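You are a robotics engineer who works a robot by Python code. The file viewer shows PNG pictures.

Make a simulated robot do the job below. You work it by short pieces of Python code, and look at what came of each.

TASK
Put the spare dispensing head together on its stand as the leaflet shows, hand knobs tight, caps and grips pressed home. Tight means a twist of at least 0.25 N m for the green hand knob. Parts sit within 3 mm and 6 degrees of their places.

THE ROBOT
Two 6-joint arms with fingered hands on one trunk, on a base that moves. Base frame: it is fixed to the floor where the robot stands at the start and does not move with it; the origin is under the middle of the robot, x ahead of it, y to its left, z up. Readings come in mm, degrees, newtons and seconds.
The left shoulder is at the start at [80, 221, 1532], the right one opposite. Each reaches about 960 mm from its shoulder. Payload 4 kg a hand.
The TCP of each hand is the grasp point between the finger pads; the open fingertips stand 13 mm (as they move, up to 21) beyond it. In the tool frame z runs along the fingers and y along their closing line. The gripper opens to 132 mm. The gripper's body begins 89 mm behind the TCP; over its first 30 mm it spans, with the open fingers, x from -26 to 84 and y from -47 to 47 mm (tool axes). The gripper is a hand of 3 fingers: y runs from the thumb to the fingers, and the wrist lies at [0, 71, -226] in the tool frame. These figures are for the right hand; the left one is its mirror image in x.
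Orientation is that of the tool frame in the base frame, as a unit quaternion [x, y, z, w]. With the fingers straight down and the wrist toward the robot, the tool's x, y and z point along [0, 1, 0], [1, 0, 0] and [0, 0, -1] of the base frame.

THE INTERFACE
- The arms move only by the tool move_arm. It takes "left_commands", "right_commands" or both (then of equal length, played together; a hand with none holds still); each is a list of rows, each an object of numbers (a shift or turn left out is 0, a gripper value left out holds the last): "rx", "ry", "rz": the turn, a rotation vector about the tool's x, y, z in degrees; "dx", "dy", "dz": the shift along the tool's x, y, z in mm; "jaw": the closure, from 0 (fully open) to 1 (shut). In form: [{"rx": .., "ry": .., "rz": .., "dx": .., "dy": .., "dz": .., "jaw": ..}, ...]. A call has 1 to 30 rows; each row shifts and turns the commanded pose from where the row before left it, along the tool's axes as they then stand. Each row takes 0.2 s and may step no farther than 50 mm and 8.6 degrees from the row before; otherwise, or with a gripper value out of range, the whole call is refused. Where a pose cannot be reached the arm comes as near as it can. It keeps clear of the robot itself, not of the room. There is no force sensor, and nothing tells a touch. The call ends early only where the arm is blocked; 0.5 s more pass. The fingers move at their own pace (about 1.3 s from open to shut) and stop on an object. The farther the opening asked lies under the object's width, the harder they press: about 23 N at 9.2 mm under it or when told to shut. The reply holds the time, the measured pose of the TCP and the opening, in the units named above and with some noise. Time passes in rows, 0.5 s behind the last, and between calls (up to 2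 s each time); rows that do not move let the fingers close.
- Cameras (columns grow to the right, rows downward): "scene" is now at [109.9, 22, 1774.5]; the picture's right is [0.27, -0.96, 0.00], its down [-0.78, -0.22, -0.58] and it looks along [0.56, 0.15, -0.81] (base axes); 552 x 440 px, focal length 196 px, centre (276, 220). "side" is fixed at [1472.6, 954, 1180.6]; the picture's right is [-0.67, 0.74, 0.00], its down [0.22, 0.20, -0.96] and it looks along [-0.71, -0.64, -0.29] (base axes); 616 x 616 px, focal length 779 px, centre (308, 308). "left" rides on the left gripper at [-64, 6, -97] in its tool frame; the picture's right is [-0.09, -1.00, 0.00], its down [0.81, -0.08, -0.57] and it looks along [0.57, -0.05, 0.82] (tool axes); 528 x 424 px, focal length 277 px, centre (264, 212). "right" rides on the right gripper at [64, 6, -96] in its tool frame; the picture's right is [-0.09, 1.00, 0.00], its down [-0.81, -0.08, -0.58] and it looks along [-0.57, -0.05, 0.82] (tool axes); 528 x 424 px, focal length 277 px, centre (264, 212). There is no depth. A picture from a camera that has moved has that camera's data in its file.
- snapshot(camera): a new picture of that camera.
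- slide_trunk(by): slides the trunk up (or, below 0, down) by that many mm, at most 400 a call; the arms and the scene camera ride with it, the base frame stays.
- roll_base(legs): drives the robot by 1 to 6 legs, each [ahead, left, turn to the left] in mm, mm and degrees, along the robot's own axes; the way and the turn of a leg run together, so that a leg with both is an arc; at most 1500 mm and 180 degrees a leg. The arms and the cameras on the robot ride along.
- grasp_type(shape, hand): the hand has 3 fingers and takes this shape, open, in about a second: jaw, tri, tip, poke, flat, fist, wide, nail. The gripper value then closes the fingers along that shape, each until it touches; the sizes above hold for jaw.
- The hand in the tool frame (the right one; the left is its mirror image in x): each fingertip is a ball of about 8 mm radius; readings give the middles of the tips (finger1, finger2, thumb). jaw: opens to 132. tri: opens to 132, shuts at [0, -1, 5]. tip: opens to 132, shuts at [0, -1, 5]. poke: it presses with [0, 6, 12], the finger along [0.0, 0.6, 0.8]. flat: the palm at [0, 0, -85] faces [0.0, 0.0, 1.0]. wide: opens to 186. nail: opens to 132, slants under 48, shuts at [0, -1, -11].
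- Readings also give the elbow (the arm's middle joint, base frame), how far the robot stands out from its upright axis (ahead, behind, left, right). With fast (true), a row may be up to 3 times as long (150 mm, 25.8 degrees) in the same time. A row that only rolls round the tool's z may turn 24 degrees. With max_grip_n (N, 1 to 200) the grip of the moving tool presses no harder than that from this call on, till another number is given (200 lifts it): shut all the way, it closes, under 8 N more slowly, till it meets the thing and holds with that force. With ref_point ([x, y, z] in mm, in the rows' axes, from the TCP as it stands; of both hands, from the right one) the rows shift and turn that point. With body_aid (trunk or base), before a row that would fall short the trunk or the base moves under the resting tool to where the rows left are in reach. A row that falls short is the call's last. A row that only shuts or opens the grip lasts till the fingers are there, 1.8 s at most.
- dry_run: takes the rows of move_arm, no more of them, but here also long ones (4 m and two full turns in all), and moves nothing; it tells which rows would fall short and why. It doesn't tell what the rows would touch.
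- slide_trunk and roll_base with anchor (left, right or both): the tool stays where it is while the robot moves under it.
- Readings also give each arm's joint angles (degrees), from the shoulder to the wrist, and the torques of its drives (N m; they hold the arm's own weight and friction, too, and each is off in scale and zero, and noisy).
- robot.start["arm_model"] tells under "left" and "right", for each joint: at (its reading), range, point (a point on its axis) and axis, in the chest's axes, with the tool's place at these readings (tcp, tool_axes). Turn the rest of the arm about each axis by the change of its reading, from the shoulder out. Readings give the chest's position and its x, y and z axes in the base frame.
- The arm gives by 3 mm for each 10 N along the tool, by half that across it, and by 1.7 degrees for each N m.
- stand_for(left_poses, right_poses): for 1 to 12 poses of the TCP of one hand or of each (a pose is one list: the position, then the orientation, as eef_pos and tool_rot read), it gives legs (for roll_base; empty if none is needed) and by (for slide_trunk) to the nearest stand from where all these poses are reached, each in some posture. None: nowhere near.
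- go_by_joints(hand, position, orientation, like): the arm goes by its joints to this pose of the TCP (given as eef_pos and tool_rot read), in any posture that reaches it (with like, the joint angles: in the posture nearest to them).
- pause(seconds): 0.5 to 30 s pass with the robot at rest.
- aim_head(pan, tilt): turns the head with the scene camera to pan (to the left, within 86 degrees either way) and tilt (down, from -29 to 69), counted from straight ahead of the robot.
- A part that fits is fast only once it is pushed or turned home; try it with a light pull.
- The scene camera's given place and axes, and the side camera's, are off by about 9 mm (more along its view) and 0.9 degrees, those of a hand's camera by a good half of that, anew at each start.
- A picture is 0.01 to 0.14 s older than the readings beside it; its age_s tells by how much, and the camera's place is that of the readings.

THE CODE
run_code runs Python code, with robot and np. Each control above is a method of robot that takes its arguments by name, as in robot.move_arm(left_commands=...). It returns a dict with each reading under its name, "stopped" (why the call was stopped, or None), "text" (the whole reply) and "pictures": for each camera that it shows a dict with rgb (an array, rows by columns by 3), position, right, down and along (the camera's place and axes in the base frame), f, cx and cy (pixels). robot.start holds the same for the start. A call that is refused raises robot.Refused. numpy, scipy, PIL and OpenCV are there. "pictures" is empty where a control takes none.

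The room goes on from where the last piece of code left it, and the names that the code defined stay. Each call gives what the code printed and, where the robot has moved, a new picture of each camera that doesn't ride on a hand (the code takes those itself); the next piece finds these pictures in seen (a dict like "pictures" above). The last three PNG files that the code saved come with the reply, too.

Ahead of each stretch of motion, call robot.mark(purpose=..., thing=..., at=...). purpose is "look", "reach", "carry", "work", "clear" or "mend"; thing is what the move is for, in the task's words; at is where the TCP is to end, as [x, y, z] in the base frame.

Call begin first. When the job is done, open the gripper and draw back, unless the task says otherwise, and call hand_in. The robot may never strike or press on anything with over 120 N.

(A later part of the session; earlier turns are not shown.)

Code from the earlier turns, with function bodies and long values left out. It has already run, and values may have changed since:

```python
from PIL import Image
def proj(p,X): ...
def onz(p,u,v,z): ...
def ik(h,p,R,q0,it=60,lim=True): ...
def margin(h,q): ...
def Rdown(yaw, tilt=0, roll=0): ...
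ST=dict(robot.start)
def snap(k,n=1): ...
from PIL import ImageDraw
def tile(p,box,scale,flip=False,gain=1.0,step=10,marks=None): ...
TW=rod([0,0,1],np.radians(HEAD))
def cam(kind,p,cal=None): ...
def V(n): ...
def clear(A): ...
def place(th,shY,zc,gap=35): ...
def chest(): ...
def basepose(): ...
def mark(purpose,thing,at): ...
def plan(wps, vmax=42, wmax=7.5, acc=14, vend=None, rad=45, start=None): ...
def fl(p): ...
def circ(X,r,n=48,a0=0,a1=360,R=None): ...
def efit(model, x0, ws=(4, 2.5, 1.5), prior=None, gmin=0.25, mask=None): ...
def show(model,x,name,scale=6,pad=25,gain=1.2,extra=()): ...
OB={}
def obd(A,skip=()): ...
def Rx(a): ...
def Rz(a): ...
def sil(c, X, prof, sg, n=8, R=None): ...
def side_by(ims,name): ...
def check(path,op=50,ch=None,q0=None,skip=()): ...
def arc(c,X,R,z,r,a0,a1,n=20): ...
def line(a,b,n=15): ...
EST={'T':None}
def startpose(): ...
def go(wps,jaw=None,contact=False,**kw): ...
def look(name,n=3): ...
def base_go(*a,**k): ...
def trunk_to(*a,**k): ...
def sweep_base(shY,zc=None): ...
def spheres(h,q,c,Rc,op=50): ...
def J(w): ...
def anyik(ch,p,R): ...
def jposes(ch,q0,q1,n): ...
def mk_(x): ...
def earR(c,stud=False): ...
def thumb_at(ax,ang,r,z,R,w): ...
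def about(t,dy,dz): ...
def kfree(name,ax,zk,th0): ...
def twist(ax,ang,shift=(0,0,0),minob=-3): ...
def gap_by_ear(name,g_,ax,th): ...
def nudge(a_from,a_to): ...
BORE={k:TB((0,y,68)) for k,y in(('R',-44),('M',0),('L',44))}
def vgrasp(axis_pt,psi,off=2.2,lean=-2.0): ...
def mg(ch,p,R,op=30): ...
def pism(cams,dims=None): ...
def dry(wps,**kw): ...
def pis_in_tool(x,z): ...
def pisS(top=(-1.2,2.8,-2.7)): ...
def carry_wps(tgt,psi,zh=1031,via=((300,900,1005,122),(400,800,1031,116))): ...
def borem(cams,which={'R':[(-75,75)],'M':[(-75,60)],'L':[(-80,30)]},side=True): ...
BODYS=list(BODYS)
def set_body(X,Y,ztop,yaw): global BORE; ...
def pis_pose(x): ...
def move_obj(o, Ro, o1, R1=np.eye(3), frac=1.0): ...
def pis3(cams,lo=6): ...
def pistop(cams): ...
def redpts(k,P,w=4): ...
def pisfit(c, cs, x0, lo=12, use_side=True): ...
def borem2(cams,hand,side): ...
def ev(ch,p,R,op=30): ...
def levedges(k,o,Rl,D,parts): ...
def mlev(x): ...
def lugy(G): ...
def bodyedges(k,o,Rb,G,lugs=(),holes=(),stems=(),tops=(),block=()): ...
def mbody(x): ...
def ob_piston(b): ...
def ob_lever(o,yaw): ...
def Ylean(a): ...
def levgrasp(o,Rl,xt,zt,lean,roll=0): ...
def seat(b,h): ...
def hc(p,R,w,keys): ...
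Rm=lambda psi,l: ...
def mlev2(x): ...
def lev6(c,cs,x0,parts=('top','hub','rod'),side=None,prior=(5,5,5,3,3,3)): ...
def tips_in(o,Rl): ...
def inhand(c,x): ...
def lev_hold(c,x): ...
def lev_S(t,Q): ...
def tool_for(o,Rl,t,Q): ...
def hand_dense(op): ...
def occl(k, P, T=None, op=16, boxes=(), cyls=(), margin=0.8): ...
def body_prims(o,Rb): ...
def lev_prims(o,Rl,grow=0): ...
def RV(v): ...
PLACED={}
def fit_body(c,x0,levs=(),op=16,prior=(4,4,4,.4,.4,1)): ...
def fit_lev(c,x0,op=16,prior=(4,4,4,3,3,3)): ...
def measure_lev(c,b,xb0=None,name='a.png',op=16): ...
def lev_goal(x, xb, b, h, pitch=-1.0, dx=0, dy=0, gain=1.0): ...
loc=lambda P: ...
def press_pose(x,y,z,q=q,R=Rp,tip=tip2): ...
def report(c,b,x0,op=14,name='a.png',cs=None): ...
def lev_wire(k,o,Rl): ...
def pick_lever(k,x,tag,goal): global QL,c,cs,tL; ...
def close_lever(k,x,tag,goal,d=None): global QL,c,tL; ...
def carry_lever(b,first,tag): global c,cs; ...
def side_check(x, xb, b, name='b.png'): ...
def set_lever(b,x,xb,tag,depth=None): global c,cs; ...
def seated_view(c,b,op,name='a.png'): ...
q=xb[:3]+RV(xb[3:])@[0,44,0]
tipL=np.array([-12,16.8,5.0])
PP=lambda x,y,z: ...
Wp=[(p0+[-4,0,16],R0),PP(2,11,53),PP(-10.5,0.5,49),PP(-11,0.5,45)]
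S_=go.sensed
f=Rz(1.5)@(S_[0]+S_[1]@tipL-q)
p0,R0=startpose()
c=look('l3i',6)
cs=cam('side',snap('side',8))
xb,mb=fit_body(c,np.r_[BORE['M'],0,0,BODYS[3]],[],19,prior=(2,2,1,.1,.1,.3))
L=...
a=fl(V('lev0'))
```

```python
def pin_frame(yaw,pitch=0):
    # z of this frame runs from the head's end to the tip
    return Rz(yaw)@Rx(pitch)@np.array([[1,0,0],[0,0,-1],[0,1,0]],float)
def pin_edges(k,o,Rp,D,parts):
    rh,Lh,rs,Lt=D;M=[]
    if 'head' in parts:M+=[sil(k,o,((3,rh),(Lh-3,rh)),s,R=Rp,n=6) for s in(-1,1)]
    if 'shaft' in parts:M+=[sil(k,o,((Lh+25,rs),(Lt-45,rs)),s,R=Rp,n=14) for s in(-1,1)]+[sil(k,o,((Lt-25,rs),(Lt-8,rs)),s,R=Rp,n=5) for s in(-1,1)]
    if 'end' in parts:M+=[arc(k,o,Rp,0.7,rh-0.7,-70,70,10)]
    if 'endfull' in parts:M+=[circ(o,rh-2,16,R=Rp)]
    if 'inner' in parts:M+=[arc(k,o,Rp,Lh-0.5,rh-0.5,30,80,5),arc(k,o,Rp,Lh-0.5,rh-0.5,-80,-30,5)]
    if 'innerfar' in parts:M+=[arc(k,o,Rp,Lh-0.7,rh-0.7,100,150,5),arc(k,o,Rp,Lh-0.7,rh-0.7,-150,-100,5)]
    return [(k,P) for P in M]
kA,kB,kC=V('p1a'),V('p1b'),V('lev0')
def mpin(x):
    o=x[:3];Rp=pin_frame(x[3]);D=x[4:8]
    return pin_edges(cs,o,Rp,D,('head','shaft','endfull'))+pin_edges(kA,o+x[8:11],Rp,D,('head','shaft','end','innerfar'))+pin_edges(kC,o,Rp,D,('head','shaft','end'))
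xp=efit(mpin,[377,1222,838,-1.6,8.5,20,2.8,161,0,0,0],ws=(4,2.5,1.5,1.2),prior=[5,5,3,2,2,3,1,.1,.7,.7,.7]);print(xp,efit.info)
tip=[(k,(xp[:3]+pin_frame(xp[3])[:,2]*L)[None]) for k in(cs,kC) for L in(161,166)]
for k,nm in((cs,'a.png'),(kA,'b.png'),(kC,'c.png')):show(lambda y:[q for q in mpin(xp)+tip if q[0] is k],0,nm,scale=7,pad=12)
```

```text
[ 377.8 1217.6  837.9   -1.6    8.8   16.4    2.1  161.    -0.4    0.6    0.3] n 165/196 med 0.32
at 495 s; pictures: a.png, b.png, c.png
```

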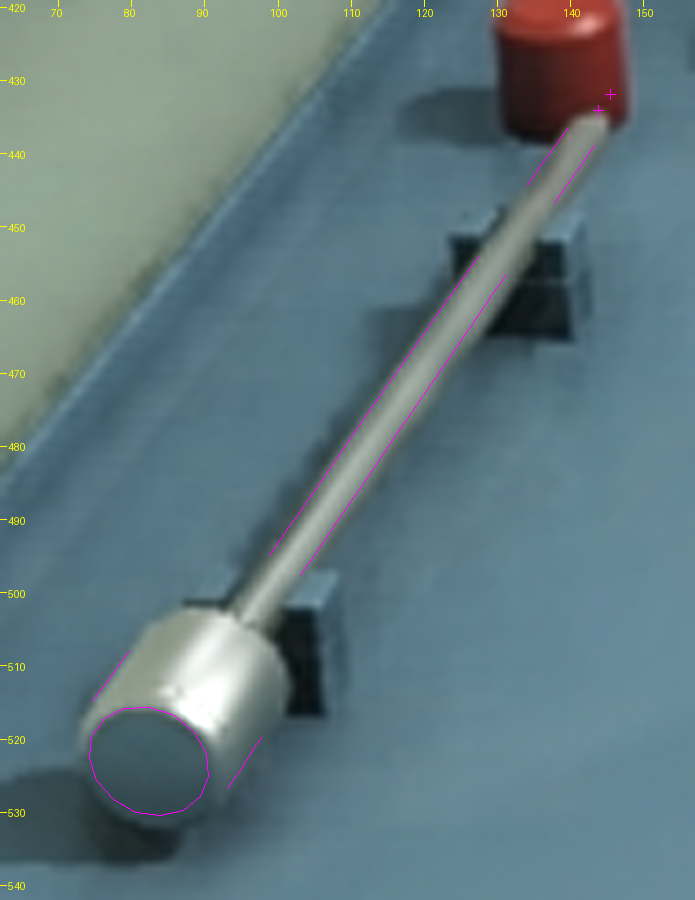

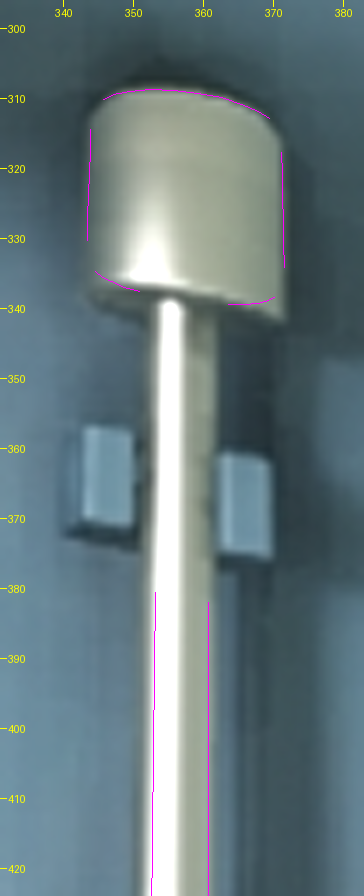

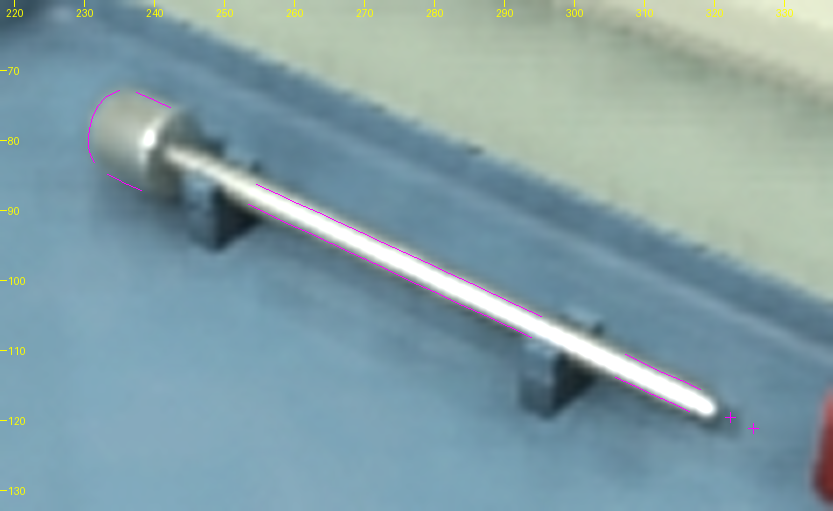

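```python
def pinR(side,lean,yaw=-1.5):return Rz(yaw)@Ylean(lean)@Rdown(side)
def axis_pt(y):return np.array([430.0,553,948.6])+Rz(-1.5)@np.array([36.3,y,11.4])
def pin_tool(P,R):return np.array(P)-R@np.array([0,0,4.3])
def best(ch,p,R,op=6):
    S=anyik(ch,p,R)
    if not S:return '   x   ',None
    out=[(margin('right',q),clear(spheres('right',q,*ch,op)),q) for q in S];out.sort(key=lambda t:-t[0])
    return ' / '.join('m%d w%d l%d %s'%(m_,cl[0],min(99,cl[1]),q.round().astype(int).tolist()) for m_,cl,q in out[:2]),out
for side in (0,180):
  for sh,zc in ((680,1527),(800,1527),(900,1490),(600,1527),(500,1550)):
    ch=place(75,sh,zc,42);print(side,sh,zc)
    for nm,P,l in (('pick',(376,1159,838),0),('entry',axis_pt(171),32),('end',axis_pt(95),32)):
        R=pinR(side,l);print('    ',nm,best(ch,pin_tool(P,R),R)[0])
```

```text
0 680 1527
     pick    x   
     entry m13 w6 l57 [70, 27, 66, 1, -101, 6]
     end m13 w7 l56 [78, 27, 67, 0, -102, -2]
0 800 1527
     pick    x   
     entry m14 w6 l57 [83, 28, 65, -1, -101, -7]
     end m15 w7 l61 [91, 30, 61, -2, -99, -14]
0 900 1490
     pick    x   
     entry m10 w6 l42 [93, 31, 65, -2, -104, -17]
     end m7 w7 l53 [100, 37, 57, -3, -100, -24]
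0 600 1527
     pick    x   
     entry m15 w6 l61 [62, 30, 62, 2, -99, 14]
     end m13 w7 l57 [70, 27, 66, 1, -101, 7]
0 500 1550
     pick    x   
     entry m25 w6 l91 [53, 38, 44, 3, -89, 23]
     end m20 w7 l77 [60, 31, 55, 2, -94, 17]
180 680 1527
     pick    x   
     entry m17 w7 l-7 [69, 8, 81, -24, -19, -155] / m7 w7 l-7 [69, 8, 81, 156, 19, 25]
     end    x   
180 800 1527
     pick    x   
     entry m18 w7 l-7 [85, 8, 81, 25, -19, 154] / m8 w7 l-7 [85, 8, 81, -155, 19, -26]
     end m12 w8 l-6 [94, 11, 77, 46, -24, 131] / m12 w8 l-6 [94, 11, 77, -134, 24, -49]
180 900 1490
     pick m36 w79 l99 [44, 23, 58, -27, -49, -136] / m11 w79 l99 [44, 23, 58, 153, 49, 44]
     entry m9 w7 l-13 [97, 12, 82, 42, -30, 135] / m9 w7 l-13 [97, 12, 82, -138, 30, -45]
     end    x   
180 600 1527
     pick    x   
     entry m41 w7 l-7 [58, 11, 78, -46, -24, -131] / m30 w7 l-7 [58, 11, 78, 134, 24, 49]
     end m18 w8 l-6 [68, 8, 81, -25, -19, -153] / m9 w8 l-6 [68, 8, 81, 155, 19, 27]
180 500 1550
     pick    x   
     entry m59 w7 l-6 [47, 18, 63, -69, -30, -104] / m52 w7 l-6 [47, 18, 63, 111, 30, 76]
     end m51 w8 l-7 [56, 12, 71, -58, -24, -117] / m42 w8 l-7 [56, 12, 71, 122, 24, 63]
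at 495 s; pictures: none, as the robot has not moved
```

```python
print(robot.start['arm_model']['right'].keys() if isinstance(robot.start['arm_model']['right'],dict) else '')
am=robot.start['arm_model']['right'];print(str(am)[:900])
def trk(ch,p,R,q0):
    c_,Rc=ch;q,e=ik('right',Rc.T@(np.array(p,float)-c_),Rc.T@R,np.array(q0,float),it=60);return q,e
for sh in (850,950,1050,1150):
  for zc in (1527,1585):
    ch=place(75,sh,zc,42);s=''
    for l in (0,5,10,15,20,30):
        R=pinR(0,l);q,e=trk(ch,pin_tool((376,1159,838),R),R,[55,35,45,0,-100,20]);s+=' | %d: e%.0f j4 %.0f j6 %.0f'%(l,e,q[2],q[4])
    print(sh,zc,s)
```

```text
dict_keys(['at', 'range', 'point', 'axis', 'slides', 'tcp', 'tool_axes'])
{'at': [0.0, -0.69, 0.0, 75.19, 0.0, -114.48, 0.0], 'range': [[-107.0, 107.0], [-66.0, 124.0], [0.0, 0.0], [2.0, 147.0], [-164.0, 164.0], [-115.0, 115.0], [-172.0, 172.0]], 'point': [[77.6, -221.4, 103.8], [77.8, -221.4, 0.2], [76.6, -221.3, -112.3], [111.8, -221.3, -375.2], [207.2, -221.2, -440.9], [431.4, -221.2, -502.7], [386.5, -221.2, -556.4]], 'axis': [[0.0014, 0.0004, -1.0], [0.0, -1.0, -0.0004], [0.0, 0.0, 0.0], [0.0, -1.0, -0.0004], [0.964, 0.0001, -0.2658], [0.0, -1.0, -0.0003], [-0.6413, 0.0002, -0.7673]], 'slides': [False, False, False, False, False, False, False], 'tcp': [361.1, -221.1, -728.4], 'tool_axes': [[0.0, 1.0, 0.0003], [1.0, 0.0, 0.002], [0.002, 0.0003, -1.0]]}
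850 1527  | 0: e88 j4 2 j6 -92 | 5: e70 j4 2 j6 -87 | 10: e54 j4 2 j6 -82 | 15: e39 j4 2 j6 -76 | 20: e25 j4 2 j6 -71 | 30: e0 j4 25 j6 -72
850 1585  | 0: e122 j4 2 j6 -89 | 5: e105 j4 2 j6 -83 | 10: e89 j4 2 j6 -78 | 15: e75 j4 2 j6 -73 | 20: e61 j4 2 j6 -67 | 30: e41 j4 4 j6 -57
950 1527  | 0: e54 j4 2 j6 -92 | 5: e36 j4 2 j6 -87 | 10: e21 j4 8 j6 -85 | 15: e0 j4 24 j6 -87 | 20: e0 j4 38 j6 -89 | 30: e0 j4 52 j6 -84
950 1585  | 0: e89 j4 2 j6 -89 | 5: e72 j4 2 j6 -83 | 10: e55 j4 2 j6 -78 | 15: e40 j4 2 j6 -72 | 20: e26 j4 2 j6 -66 | 30: e0 j4 22 j6 -65
1050 1527  | 0: e32 j4 2 j6 -92 | 5: e96 j4 13 j6 -93 | 10: e0 j4 32 j6 -97 | 15: e0 j4 44 j6 -97 | 20: e0 j4 52 j6 -95 | 30: e0 j4 62 j6 -88
1050 1585  | 0: e69 j4 2 j6 -89 | 5: e51 j4 2 j6 -83 | 10: e33 j4 2 j6 -78 | 15: e12 j4 2 j6 -66 | 20: e0 j4 22 j6 -76 | 30: e0 j4 43 j6 -75
1150 1527  | 0: e20 j4 27 j6 -106 | 5: e0 j4 20 j6 -96 | 10: e0 j4 39 j6 -100 | 15: e0 j4 49 j6 -100 | 20: e0 j4 56 j6 -97 | 30: e0 j4 66 j6 -90
1150 1585  | 0: e60 j4 2 j6 -89 | 5: e45 j4 6 j6 -85 | 10: e21 j4 27 j6 -91 | 15: e3 j4 7 j6 -74 | 20: e0 j4 33 j6 -82 | 30: e0 j4 49 j6 -77
at 495 s; pictures: none, as the robot has not moved
```

```python
for sh in (850,900,950,1000,1050,1100):
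  for zc in (1410,1440,1465,1490):
    ch=place(75,sh,zc,42);s=''
    for l in (0,4,8,12):
        R=pinR(0,l);q,e=trk(ch,pin_tool((376,1159,838),R),R,[60,50,35,0,-105,15]);s+=' | %d: e%.0f j4 %.0f j6 %.0f'%(l,e,q[2],q[4]) if e<1 else ' | %d:   x  '%l
    print(sh,zc,s)
```

```text
850 1410  | 0:   x   | 4:   x   | 8: e0 j4 29 j6 -105 | 12: e0 j4 40 j6 -106
850 1440  | 0:   x   | 4:   x   | 8:   x   | 12: e0 j4 27 j6 -98
850 1465  | 0:   x   | 4:   x   | 8:   x   | 12:   x  
850 1490  | 0:   x   | 4:   x   | 8:   x   | 12:   x  
900 1410  | 0:   x   | 4: e0 j4 34 j6 -112 | 8: e0 j4 44 j6 -113 | 12: e0 j4 51 j6 -112
900 1440  | 0:   x   | 4:   x   | 8: e0 j4 34 j6 -106 | 12: e0 j4 44 j6 -106
900 1465  | 0:   x   | 4:   x   | 8: e0 j4 12 j6 -93 | 12: e0 j4 34 j6 -100
900 1490  | 0:   x   | 4:   x   | 8:   x   | 12: e0 j4 12 j6 -87
950 1410  | 0:   x   | 4:   x   | 8:   x   | 12:   x  
950 1440  | 0: e0 j4 16 j6 -105 | 4: e0 j4 36 j6 -111 | 8: e0 j4 45 j6 -112 | 12: e0 j4 53 j6 -111
950 1465  | 0:   x   | 4: e0 j4 21 j6 -102 | 8: e0 j4 37 j6 -105 | 12: e0 j4 46 j6 -106
950 1490  | 0:   x   | 4:   x   | 8: e0 j4 22 j6 -96 | 12: e0 j4 37 j6 -99
1000 1410  | 0:   x   | 4:   x   | 8:   x   | 12:   x  
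1000 1440  | 0: e0 j4 35 j6 -115 | 4:   x   | 8:   x   | 12: e0 j4 59 j6 -114
1000 1465  | 0: e0 j4 15 j6 -103 | 4: e0 j4 36 j6 -109 | 8: e0 j4 46 j6 -110 | 12: e0 j4 53 j6 -109
1000 1490  | 0:   x   | 4: e0 j4 19 j6 -99 | 8: e0 j4 36 j6 -104 | 12: e0 j4 45 j6 -104
1050 1410  | 0:   x   | 4:   x   | 8:   x   | 12:   x  
1050 1440  | 0:   x   | 4:   x   | 8:   x   | 12:   x  
1050 1465  | 0: e0 j4 31 j6 -112 | 4: e0 j4 43 j6 -113 | 8: e0 j4 51 j6 -113 | 12: e0 j4 57 j6 -112
1050 1490  | 0:   x   | 4: e0 j4 32 j6 -106 | 8: e0 j4 43 j6 -107 | 12: e0 j4 51 j6 -107
1100 1410  | 0:   x   | 4:   x   | 8:   x   | 12:   x  
1100 1440  | 0:   x   | 4:   x   | 8:   x   | 12:   x  
1100 1465  | 0: e0 j4 37 j6 -115 | 4:   x   | 8: e0 j4 54 j6 -115 | 12: e0 j4 60 j6 -113
1100 1490  | 0: e0 j4 21 j6 -105 | 4: e0 j4 38 j6 -109 | 8: e0 j4 47 j6 -109 | 12: e0 j4 54 j6 -108
at 495 s; pictures: none, as the robot has not moved
```

```python
sc=cam('scene',snap('scene',2));print(sc['position'])
print('left tcp',TW.T@np.array(ST['left_eef_pos']),'elbow',TW.T@np.array(ST['left_elbow']),ST['stands out'],basepose())
im=Image.fromarray(sc['rgb']).resize((1104,880),Image.LANCZOS);d=ImageDraw.Draw(im)
for Y in range(1000,2300,200):
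    uv=proj(sc,line((-1200,Y,0),(300,Y,0),20))*2;d.line([tuple(p) for p in uv],fill=(255,255,0));d.text(tuple(uv[10]),str(Y),fill=(255,255,0))
for X in range(-1200,400,200):
    uv=proj(sc,line((X,1000,0),(X,2200,0),20))*2;d.line([tuple(p) for p in uv],fill=(0,255,255));d.text(tuple(uv[8]),str(X),fill=(0,255,255))
im.save('a.png')
```

```text
[-363.2  771.4 1769.4]
left tcp [-645.4 1148.6 1057.8] elbow [-548.7  701.4 1165.5] [424.0, 290.0, 476.0, 786.0] [-369.6  660.4   75.1]
at 495 s; pictures: a.png
```

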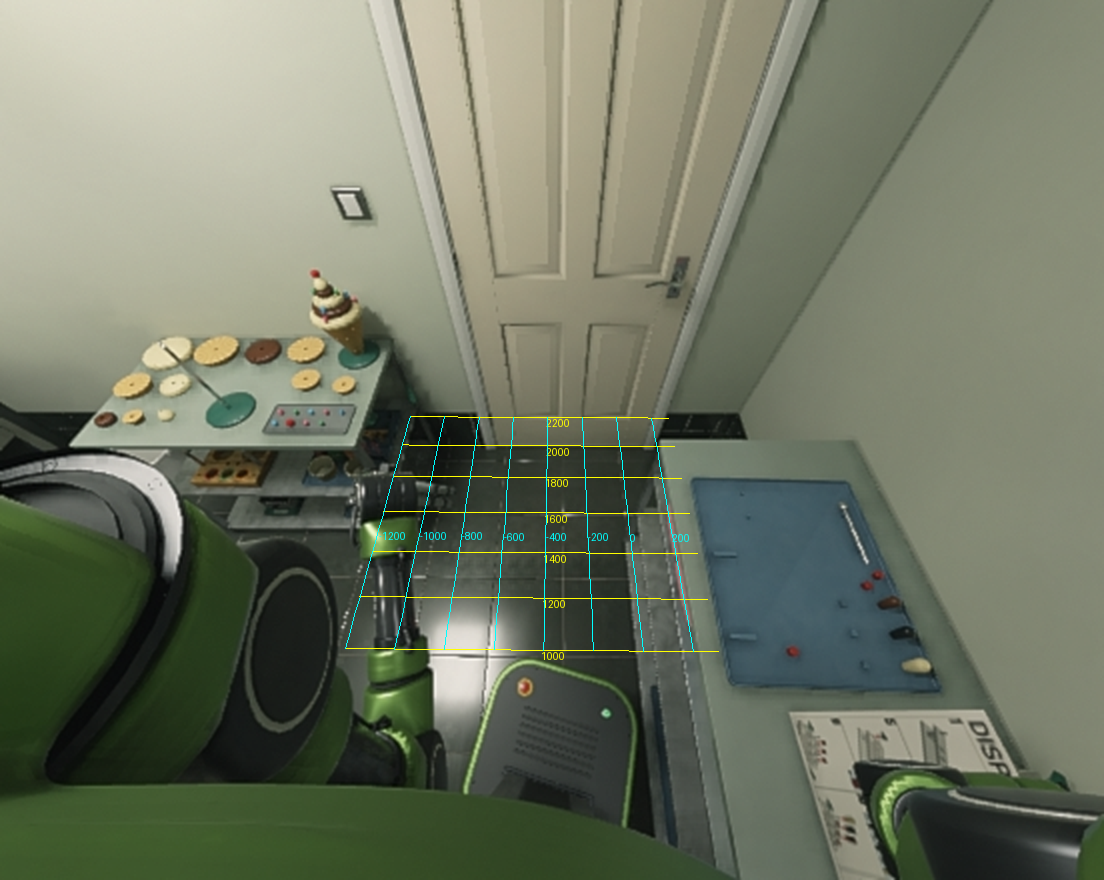

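```python
for z in (750,850):print('side table corner',onz(sc,180,223,z))
PIN=dict(o=np.array([377.8,1217.6,837.9]),yaw=-1.6)
OB['pin']=[('b',375.3,1130,3,71,-1.6,834.9,841),('b',377.5,1208.8,9,9,-1.6,829,847),('b',374.2,1093,9,4,-1.6,825.7,841.5),('b',376.9,1185,9,4.5,-1.6,825.7,841.5)]
Pg=PIN['o']+pin_frame(-1.6)[:,2]*59.5;print(Pg)
ch2=place(75,1000,1465,42)
st=startpose()
R25=pinR(0,26)
W=[((398,690,1012),Ylean(14)@Rdown(62)),((372,836,985),R25)]
path=plan([(np.array(a,float),b) for a,b in W],start=st,rad=60);ck=check(path,16);print(ck,check.tr[:,7].round());print(dry(W)[:80])
qe=check.tr[-1,:6]
c0,Rc=chest()
for t in np.linspace(0,1,6):
    A=spheres('right',qe,c0+np.r_[(ch2[0]-c0)[:2]*t,0],Rc,16);print(np.round(clear(A)),round(min(obd(A).values())))
p2,R2=jposes(ch2,qe,qe,1)[0];print(p2)
Rg=pinR(0,4.5,-1.6);pg=pin_tool(Pg,Rg)
W2=[(pin_tool(Pg+[0,0,30],pinR(0,10,-1.6)),pinR(0,10,-1.6)),(pin_tool(Pg+[0,0,10],pinR(0,5.5,-1.6)),pinR(0,5.5,-1.6)),(pg,Rg)]
path=plan(W2,start=(p2,R2),rad=10,vmax=20);print(check(path,16,ch=ch2,q0=qe));print(check.tr[:,:6].round())
```

```text
side table corner [-979.2 1474.4  750. ]
side table corner [-918.8 1405.4  850. ]
[ 376.1 1158.1  837.9]
{'n': 15, 'err': 45.0, 'margin': 0, 'wall': 59, 'leaf': 45, 'q': array([  57.,   19.,   84.,    5., -115.,   22.]), 'near': {}} [19. 16. 11.  7.  2.  0.  0.  0.  0.  0.  0.  0.  0.  0.  0.]
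right hand would fall short: row 5, 6, 7, 8, 9, 10, 11, 12 (row 5: joint 5 at it
[96. 45.] 87
[96. 90.] 87
[ 97. 135.] 87
[ 97. 184.] 98
[ 98. 237.] 124
[ 98. 294.] 125
[ 377.1 1156.6  925.8]
{'n': 5, 'err': 10.0, 'margin': 0, 'wall': 41, 'leaf': 272, 'q': array([  59.,   38.,   38.,   10., -110.,   18.]), 'near': {'floor': 0.5, 'pin': 4.6, 'rim': 1.9}}
[[  57.   21.   78.    6. -115.   21.]
 [  58.   25.   70.    8. -115.   21.]
 [  59.   30.   58.   10. -115.   20.]
 [  59.   35.   46.   10. -113.   19.]
 [  59.   38.   38.   10. -110.   18.]]
at 495 s; pictures: scene, side
```

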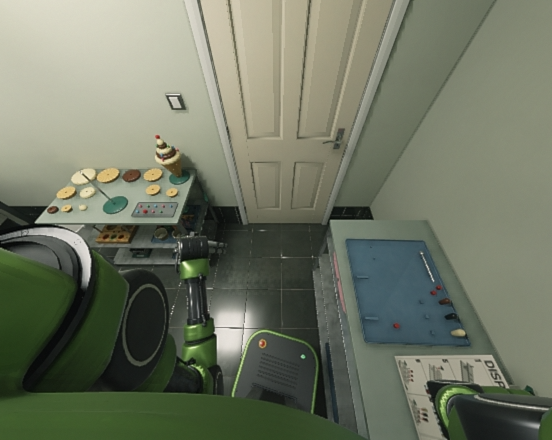

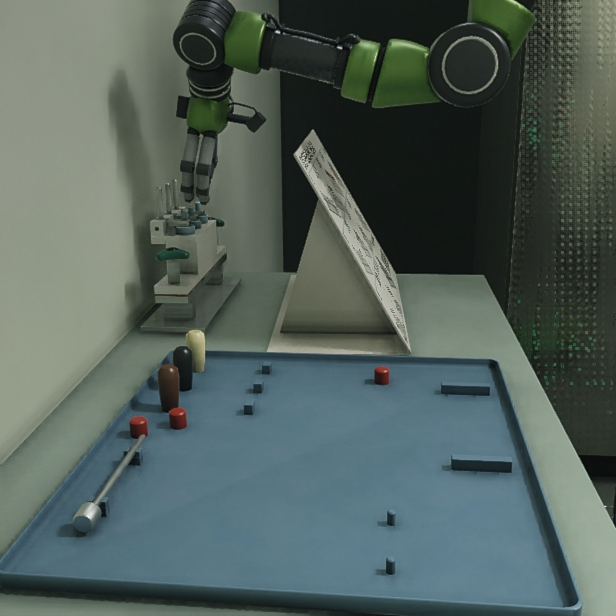

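```python
def minlean(ch,P,lim=111):
    for l in np.arange(0,60,1.0):
        R=pinR(0,l,-1.6);q,e=trk(ch,pin_tool(P,R),R,[60,40,45,5,-100,18])
        if e<0.5 and q[4]>-lim and q[2]>18:return '%2d(j4 %d)'%(l,q[2])
    return 'x'
for sh,zc in ((980,1460),(1000,1465),(1000,1475),(1020,1475),(1030,1485),(1060,1490)):
    ch=place(75,sh,zc,42);print(sh,zc,[minlean(ch,Pg+[0,0,h]) for h in (0,5,10,20,30,45,60,90)])
ch=chest();print([minlean(ch,P) for P in ((400,760,990),(420,760,990),(400,800,990),(400,836,985),(420,836,985),(400,836,960))])
```

```text
980 1460 [' 1(j4 20)', ' 0(j4 18)', ' 0(j4 23)', '17(j4 63)', '20(j4 68)', '24(j4 75)', '28(j4 80)', '34(j4 89)']
1000 1465 [' 1(j4 24)', ' 0(j4 22)', ' 0(j4 26)', '17(j4 64)', '20(j4 69)', '24(j4 76)', '27(j4 80)', '33(j4 89)']
1000 1475 [' 2(j4 21)', ' 1(j4 19)', ' 1(j4 24)', ' 0(j4 26)', '17(j4 64)', '22(j4 72)', '25(j4 77)', '31(j4 86)']
1020 1475 [' 1(j4 22)', ' 0(j4 20)', ' 0(j4 25)', '15(j4 61)', '19(j4 68)', '23(j4 74)', '26(j4 80)', '32(j4 89)']
1030 1485 [' 2(j4 22)', ' 1(j4 20)', ' 0(j4 18)', ' 0(j4 27)', '16(j4 63)', '21(j4 71)', '24(j4 77)', '30(j4 86)']
1060 1490 [' 1(j4 18)', ' 1(j4 24)', ' 0(j4 22)', ' 0(j4 30)', '17(j4 65)', '21(j4 72)', '24(j4 78)', '30(j4 87)']
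['34(j4 89)', '32(j4 83)', '33(j4 86)', '31(j4 82)', '29(j4 76)', '25(j4 73)']
at 495 s; pictures: none, as the robot has not moved
```

```python
for sh,zc in ((1000,1480),(1020,1485)):
    ch=place(75,sh,zc,42);print(sh,zc)
    for h in (0,8,15,25,35,50,70,100):
        s='%3d:'%h
        for l in (3,5,8,12,16,20,25,30,35):
            R=pinR(0,l,-1.6);q,e=trk(ch,pin_tool(Pg+[0,0,h],R),R,[60,40,45,5,-100,18]);s+=' %d:%s'%(l,'%3d/%d'%(q[2],-q[4]) if e<0.5 else '   x   ')
        print(s)
```

```text
1000 1480
  0: 3: 23/103 5: 32/105 8: 40/106 12: 48/106 16: 54/104 20: 59/102 25: 65/99 30: 69/95 35: 73/91
  8: 3: 29/106 5: 35/107 8: 43/108 12: 50/107 16: 56/106 20: 61/104 25: 67/101 30: 71/97 35: 74/92
 15: 3: 32/108 5: 38/109 8: 45/110 12: 52/109 16: 58/107 20: 63/105 25: 68/102 30: 72/98 35: 76/93
 25: 3: 37/111 5: 42/112 8: 48/112 12: 55/111 16: 60/109 20: 65/107 25: 70/104 30: 74/100 35: 77/95
 35: 3: 41/114 5: 45/114 8: 51/114 12: 57/113 16: 62/111 20: 67/109 25: 72/105 30: 76/101 35: 79/97
 50: 3:   x    5:   x    8:   x    12:   x    16: 65/114 20: 70/111 25: 75/108 30: 79/104 35: 82/99
 70: 3:   x    5:   x    8:   x    12:   x    16:   x    20:   x    25: 78/111 30: 82/107 35: 85/103
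100: 3:   x    5:   x    8:   x    12:   x    16:   x    20:   x    25:   x    30: 86/112 35: 90/108
1020 1485
  0: 3: 25/103 5: 33/105 8: 41/106 12: 49/106 16: 55/104 20: 60/102 25: 65/99 30: 70/95 35: 73/90
  8: 3: 30/107 5: 37/108 8: 44/108 12: 51/107 16: 57/106 20: 62/104 25: 67/100 30: 71/96 35: 75/92
 15: 3: 34/109 5: 39/110 8: 46/110 12: 53/109 16: 59/107 20: 64/105 25: 69/102 30: 73/98 35: 76/93
 25: 3: 38/112 5: 43/112 8: 49/112 12: 56/111 16: 61/109 20: 66/107 25: 71/103 30: 75/99 35: 78/95
 35: 3: 42/114 5: 46/114 8: 52/114 12: 58/113 16: 63/111 20: 68/109 25: 73/105 30: 77/101 35: 80/97
 50: 3:   x    5:   x    8:   x    12:   x    16: 66/114 20: 71/111 25: 75/108 30: 79/104 35: 83/99
 70: 3:   x    5:   x    8:   x    12:   x    16:   x    20:   x    25: 79/111 30: 83/107 35: 86/102
100: 3:   x    5:   x    8:   x    12:   x    16:   x    20:   x    25:   x    30: 87/112 35: 90/107
at 495 s; pictures: none, as the robot has not moved
```

```python
ch2=place(75,1000,1480,42)
st=startpose()
W=[((402,675,1012),Ylean(19)@Rdown(68)),((396,765,996),Ylean(31)@Rdown(30)),((380,836,968),pinR(0,34))]
path=plan([(np.array(a,float),b) for a,b in W],start=st,rad=60);ck=check(path,16);print(ck,check.tr[:,7].round());print(dry(W)[:80])
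qe=check.tr[-1,:6]
c0,Rc=chest()
for t in np.linspace(0,1,4):
    A=spheres('right',qe,c0+np.r_[(ch2[0]-c0)[:2]*t,0],Rc,16);print(np.round(clear(A)),round(min(obd(A).values())))
p2,R2=jposes(ch2,qe,qe,1)[0];print(p2)
def PW(h,l,P=None,yaw=-1.6):R=pinR(0,l,yaw);return pin_tool((Pg if P is None else P)+np.array([0,0,h]),R),R
W2=[PW(36,20),PW(16,7)]
path=plan(W2+[PW(0,4)],start=(p2,R2),rad=10,vmax=20);print(check(path,16,ch=ch2,q0=qe));print(check.tr[:,:6].round())
```

```text
{'n': 15, 'err': 0.0, 'margin': 3, 'wall': 74, 'leaf': 33, 'q': array([  56.,   15.,   85.,    2., -106.,   21.]), 'near': {}} [20. 17. 14. 11.  8.  6.  4.  3.  3.  3.  3.  5.  7.  8.  9.]
every row is in reach
right fingertips at the last pose, as now bent (base frame
[95. 41.] 68
[ 96. 124.] 70
[ 97. 204.] 94
[ 98. 297.] 106
[ 383.  1155.9  923.5]
{'n': 6, 'err': 0.0, 'margin': 4, 'wall': 39, 'leaf': 276, 'q': array([  60.,   42.,   28.,   10., -105.,   17.]), 'near': {'floor': 0.6, 'pin': 4.6, 'rim': 1.7}}
[[  56.   17.   81.    3. -107.   21.]
 [  57.   20.   75.    5. -109.   21.]
 [  58.   23.   67.    7. -110.   20.]
 [  58.   29.   56.    9. -111.   19.]
 [  59.   36.   41.   10. -109.   18.]
 [  60.   42.   28.   10. -105.   17.]]
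at 495 s; pictures: scene, side
```

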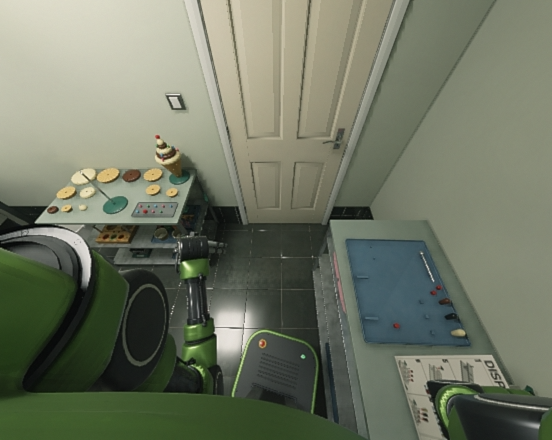

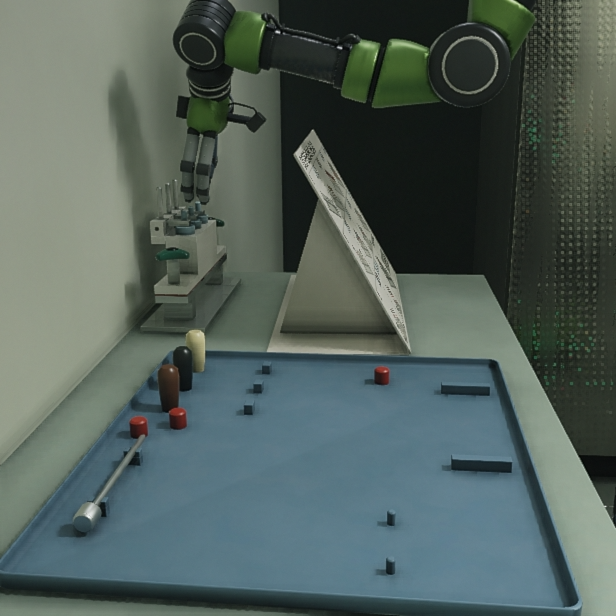

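```python
W[-1]=((380,836,968),pinR(0,34))
W[0]=((402,675,1010),Ylean(21)@Rdown(68));W[1]=((398,765,992),Ylean(32)@Rdown(32))
mark('reach','pin',PW(0,4)[0])
r=go(W,jaw=J(15),rad=60,op=16)
assert not r['stopped']
print(sweep_base(1000))
r=base_go(1000)
if not r['stopped']:r=trunk_to(1480)
c=look('pinA',4); cs=cam('side',snap('side',4))
Image.fromarray(np.clip(fl(c)['rgb']*1.1,0,255).astype(np.uint8)).resize((1056,848),Image.LANCZOS).save('a.png')
```

```text
{'n': 15, 'err': 0.0, 'margin': 4, 'wall': 74, 'leaf': 34, 'q': array([  56.,   15.,   85.,    2., -106.,   21.]), 'near': {}}
tcp [380.5 836.8 967.2] yaw/tilt/roll [-1.5 33.8 -1.1] w 16.7 tips [[12.0, 15.4, 5.2], [-11.9, 15.3, 5.4], [0.9, -15.5, 4.2]] err [ 0.5  0.8 -0.8] [-0.2  0.2 -0.2]
sensed - aim [-0.1  0.3 -1.1]
[95.4 40.2 65.2]
base [-371.4  983.    75.2] None tcp [ 381.7 1157.8  967.4] yaw/tilt/roll [-1.6 33.8 -1. ] w 16.7 tips [[12.0, 15.4, 5.2], [-11.9, 15.3, 5.4], [0.9, -15.5, 4.2]]
trunk 1480.0 None tcp [ 380.5 1159.4  921.7] yaw/tilt/roll [-1.4 33.9 -1.1] w 16.7 tips [[12.0, 15.4, 5.2], [-11.9, 15.3, 5.4], [0.9, -15.5, 4.2]]
at 503 s; pictures: scene, side, a.png
```

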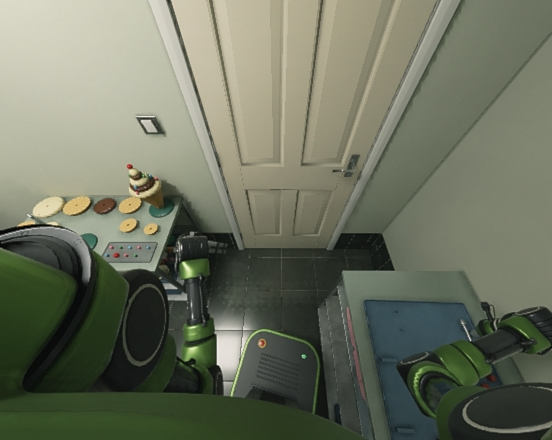

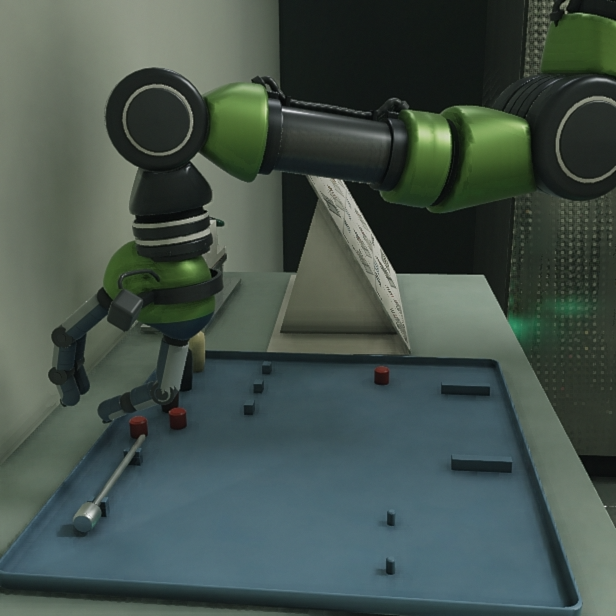

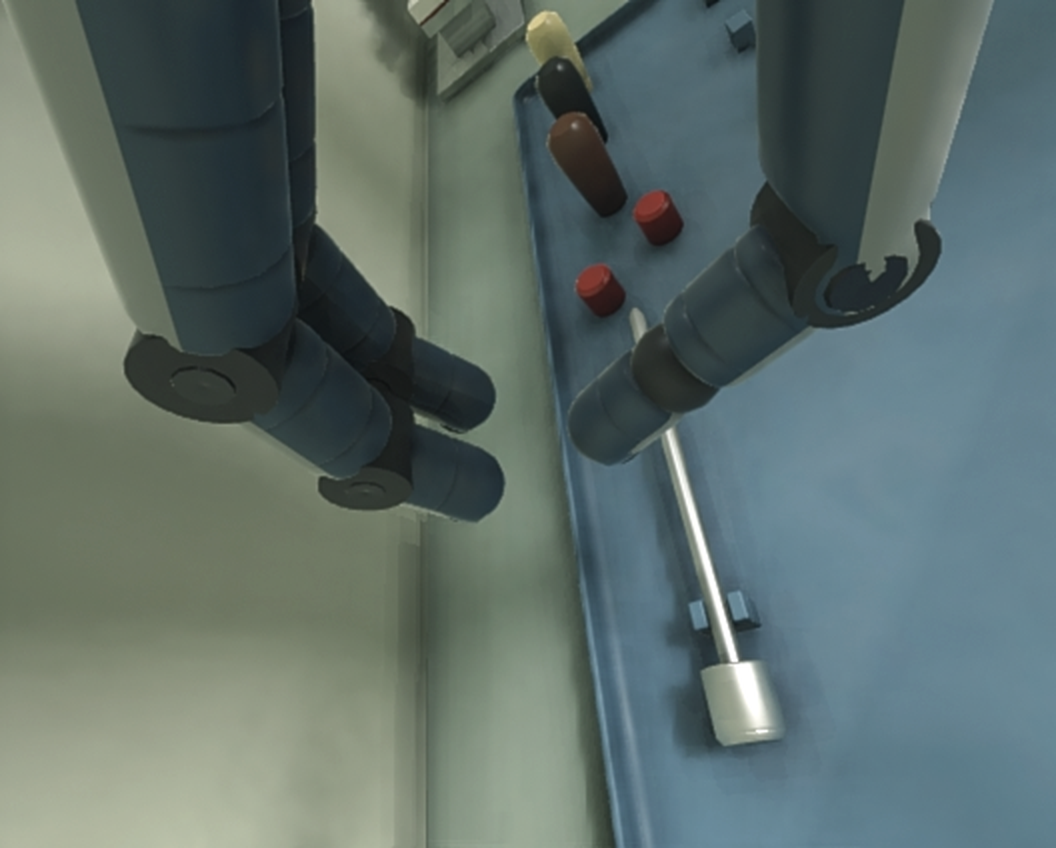

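```python
W2=[PW(38,21),PW(17,7)]
print(dry(W2+[PW(0,4)])[:200])
r=go(W2,rad=12,vmax=22,acc=9,vend=6)
c=look('pinB',6); cs=cam('side',snap('side',6))
DP=np.array([8.9,17.6,3.0,159.0])
def mp2(x):
    o=x[:3];Rp=pin_frame(x[3]);D=np.r_[x[4:7],159]
    M=[(c,sil(c,o,((3,D[0]),(D[1]-2,D[0])),s,R=Rp,n=8)) for s in(-1,1)]+[(c,sil(c,o,((40,D[2]),(150,D[2])),s,R=Rp,n=24)) for s in(-1,1)]+[(c,arc(c,o,Rp,D[1],D[0],-75,75,12))]
    return M
x=efit(mp2,np.r_[PIN['o'],-1.6,DP[:3]],ws=(4,2.5,1.5,1.2),prior=[5,5,.3,2,1,1,.05],mask=lambda k,P:occl(k,P,c['tool'],16));print(x,efit.info)
show(mp2,x,'a.png',scale=4,pad=50,extra=[(c,circ(x[:3]+pin_frame(x[3])[:,2]*L,r_,R=pin_frame(x[3]))) for L,r_ in((0,7.3),(159,1.3))])
side_by([tile(cs,(30,400,190,545),6,gain=1.3,marks=[proj(cs,(startpose()[0]+startpose()[1]@np.array(t))[None]) for t in ST['right_fingertips']])],'b.png')
```

```text
every row is in reach
right fingertips at the last pose, as now bent (base frame): [[1165.0, 409.0, 838.0], [1145.0, 395.0, 838.0], [1137.0, 427.0, 836.0]]
{'n': 6, 'err': 0.0, 'margin': 4, 'wall': 51, 'leaf': 277, 'q': array([  60.,   35.,   45.,   10., -111.,   18.]), 'near': {'pin': 9.8}}
tcp [ 375.4 1158.3  857.6] yaw/tilt/roll [-1.6  6.9 -0.4] w 17.2 tips [[12.3, 15.3, 5.8], [-11.9, 15.3, 5.4], [0.9, -15.5, 4.2]] err [-0.2  0.2 -1.6] [-0.2  0.1  0. ]
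sensed - aim [ 0.6 -0.1 -1.5]
[ 379.5 1217.8  837.9   -2.8    7.6   17.6    2.6] n 76/76 med 0.27
at 504 s; pictures: scene, side, a.png, b.png
```

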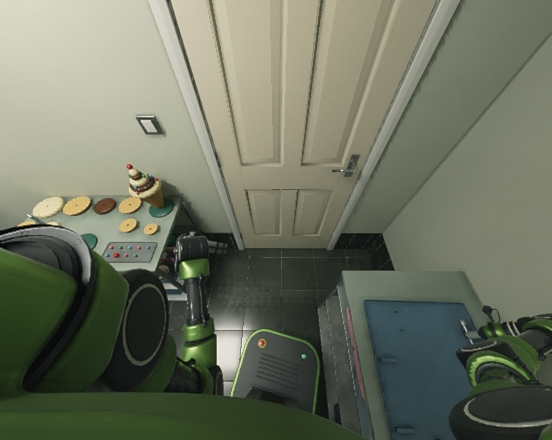

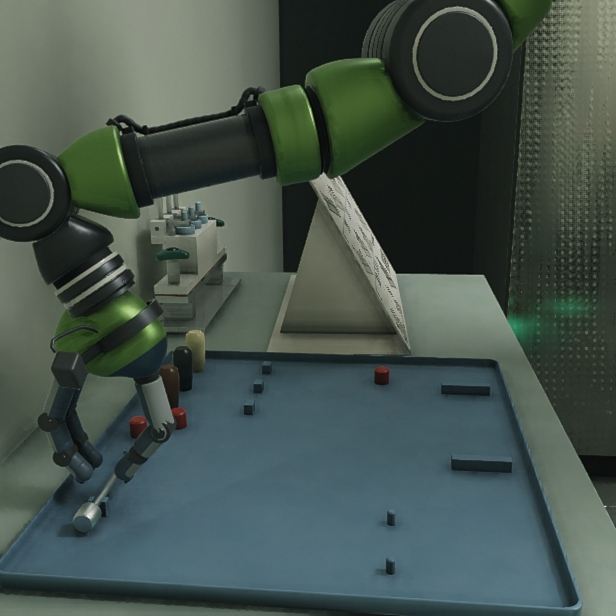

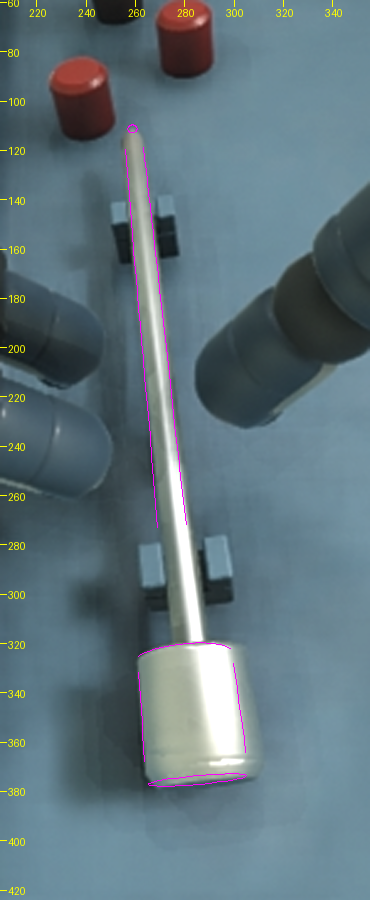

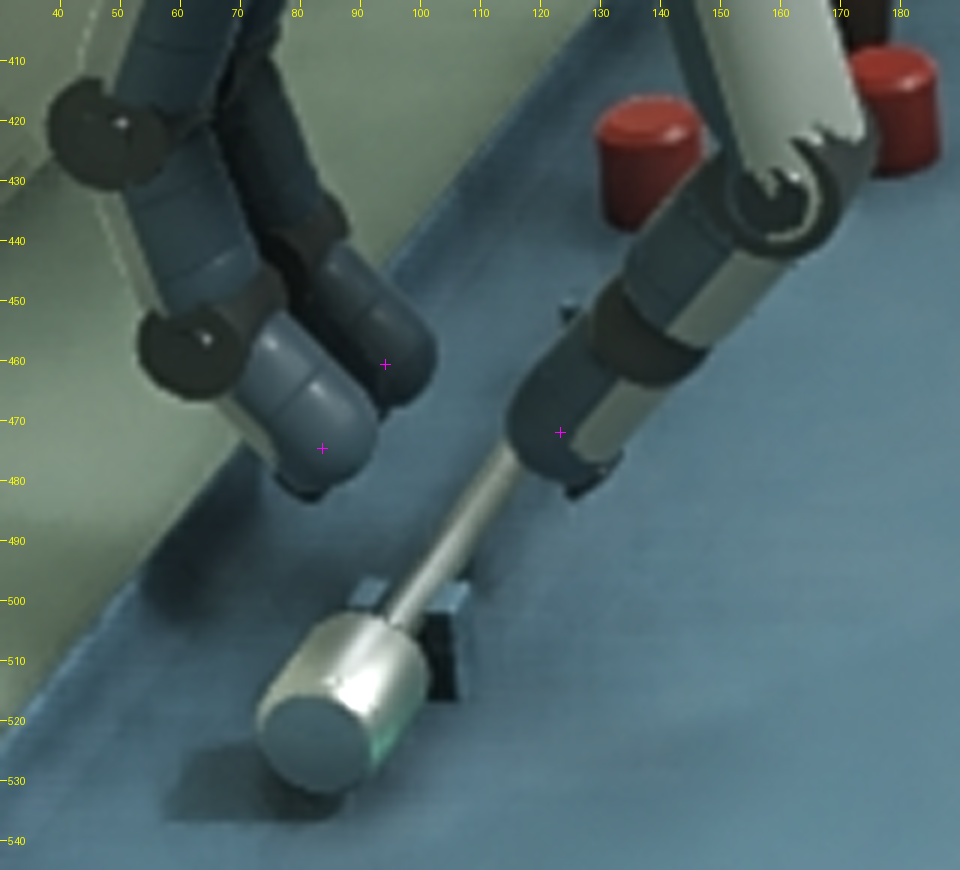

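```python
def chroma(k,kind='blue'):
    q=dict(k);q.pop('_f',None);im=k['rgb'].astype(float)+4;s=im.sum(2)
    v=(im[...,2]-im[...,0])/s if kind=='blue' else (im[...,0]-0.5*(im[...,1]+im[...,2]))/s
    v=np.clip(v*5+0.5,0,1.8)/1.8
    q['rgb']=np.repeat(((v*15)**2)[...,None],3,2).clip(0,255).astype(np.uint8);return q
cc=chroma(c);csc=chroma(cs)
def mp3(x):
    o=x[:3];Rp=pin_frame(x[3],x[7]);D=np.r_[x[4:7],159]
    M=[(cc,sil(c,o,((3,D[0]),(D[1]-2,D[0])),s,R=Rp,n=8)) for s in(-1,1)]+[(cc,sil(c,o,((40,D[2]),(150,D[2])),s,R=Rp,n=24)) for s in(-1,1)]+[(cc,arc(c,o,Rp,D[1],D[0],-75,-25,6)),(cc,arc(c,o,Rp,D[1],D[0],25,75,6))]
    M+=[(csc,sil(cs,o+x[8:11],((3,D[0]),(D[1]-2,D[0])),s,R=Rp,n=8)) for s in(-1,1)]+[(csc,sil(cs,o+x[8:11],((40,D[2]),(75,D[2])),s,R=Rp,n=12)) for s in(-1,1)]
    return M
x=efit(mp3,np.r_[PIN['o'],-1.6,DP[:3],0,0,0,0],ws=(4,2.5,1.5,1.2),prior=[5,5,2,2,1,1,.5,.1,.3,.3,.1],gmin=0.1);print(x,efit.info)
show(lambda y:[(c if k is cc else cs,P) for k,P in mp3(y)],x,'a.png',scale=4,pad=30)
Pg=x[:3]+pin_frame(x[3])[:,2]*59.5;print(Pg)
Ycr=onz(c,*(np.array([528,424])-[266,281]),841.5);print('cradle edge',Ycr)
```

```text
[ 378.3 1217.9  837.5   -2.2    8.9   17.6    2.9   -0.    -0.1    0.    -0. ] n 116/116 med 0.14
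[ 376.1 1158.4  837.5]
cradle edge [ 381.7 1182.5  841.5]
at 504 s; pictures: a.png
```

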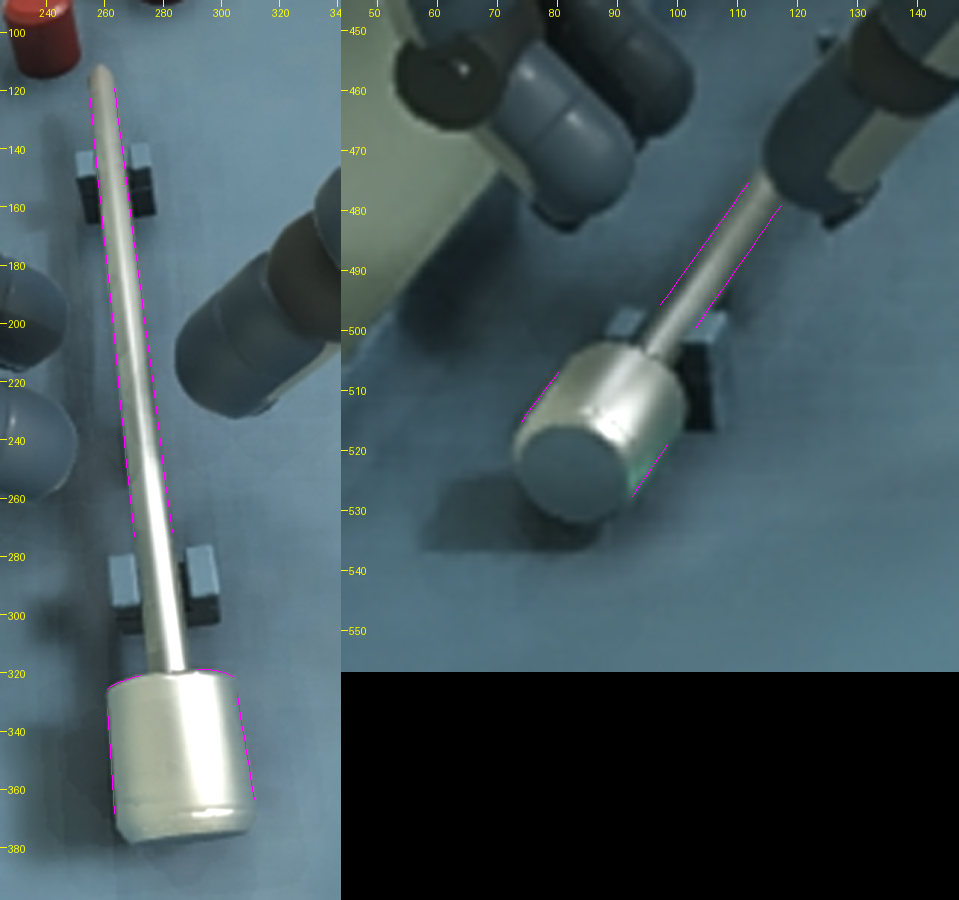

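```python
PIN=dict(o=x[:3].copy(),yaw=x[3]);Pg=x[:3]+pin_frame(x[3])[:,2]*58.3
Wd=[PW(8,4.5,yaw=-2.2),PW(0.7,3,yaw=-2.2)]
print(dry(Wd)[:200])
r=go(Wd,jaw=J(14),vmax=5,acc=4,vend=2,rad=4,skip=('pin',),minob=-1.5,op=14)
c=look('pinC',6); cs=cam('side',snap('side',6));print(ST['right_joint torques'])
side_by([tile(fl(c),(200,130,340,340),4.4,gain=1.2),tile(cs,(50,440,170,545),8,gain=1.3,marks=[proj(cs,(startpose()[0]+startpose()[1]@np.array(t))[None]) for t in ST['right_fingertips']]+[proj(cs,line(Pg+[.5,12,0],Pg-[.5,12,0],3))])],'b.png')
p0,R0=startpose();print([p0+R0@np.array(t) for t in ST['right_fingertips']],R0.T@(Pg-p0))
```

```text
every row is in reach
right fingertips at the last pose, as now bent (base frame): [[1166.0, 409.0, 839.0], [1146.0, 396.0, 839.0], [1138.0, 428.0, 838.0]]
{'n': 5, 'err': 0.0, 'margin': 5, 'wall': 35, 'leaf': 278, 'q': array([  60.,   44.,   25.,   10., -104.,   16.]), 'near': {'floor': 1.3, 'rim': 1.9}}
tcp [ 377.2 1161.3  842.1] yaw/tilt/roll [-2.3  3.3 -0.1] w 13.9 tips [[11.8, 14.2, 4.6], [-11.9, 15.3, 5.4], [0.9, -15.5, 4.2]] err [ 1.4  1.7 -0.4] [ 0.  -0.3 -0.1]
sensed - aim [ 0.5  1.2 -1. ]
[0.05, 22.23, -0.26, 5.59, 0.22, -0.29, 0.08]
[array([ 391.1, 1171.6,  838.1]), array([ 391.3, 1147.9,  837.3]), array([ 361. , 1161.9,  836.9])] [-0.8 -0.3  4.4]
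at 506 s; pictures: scene, side, b.png
```

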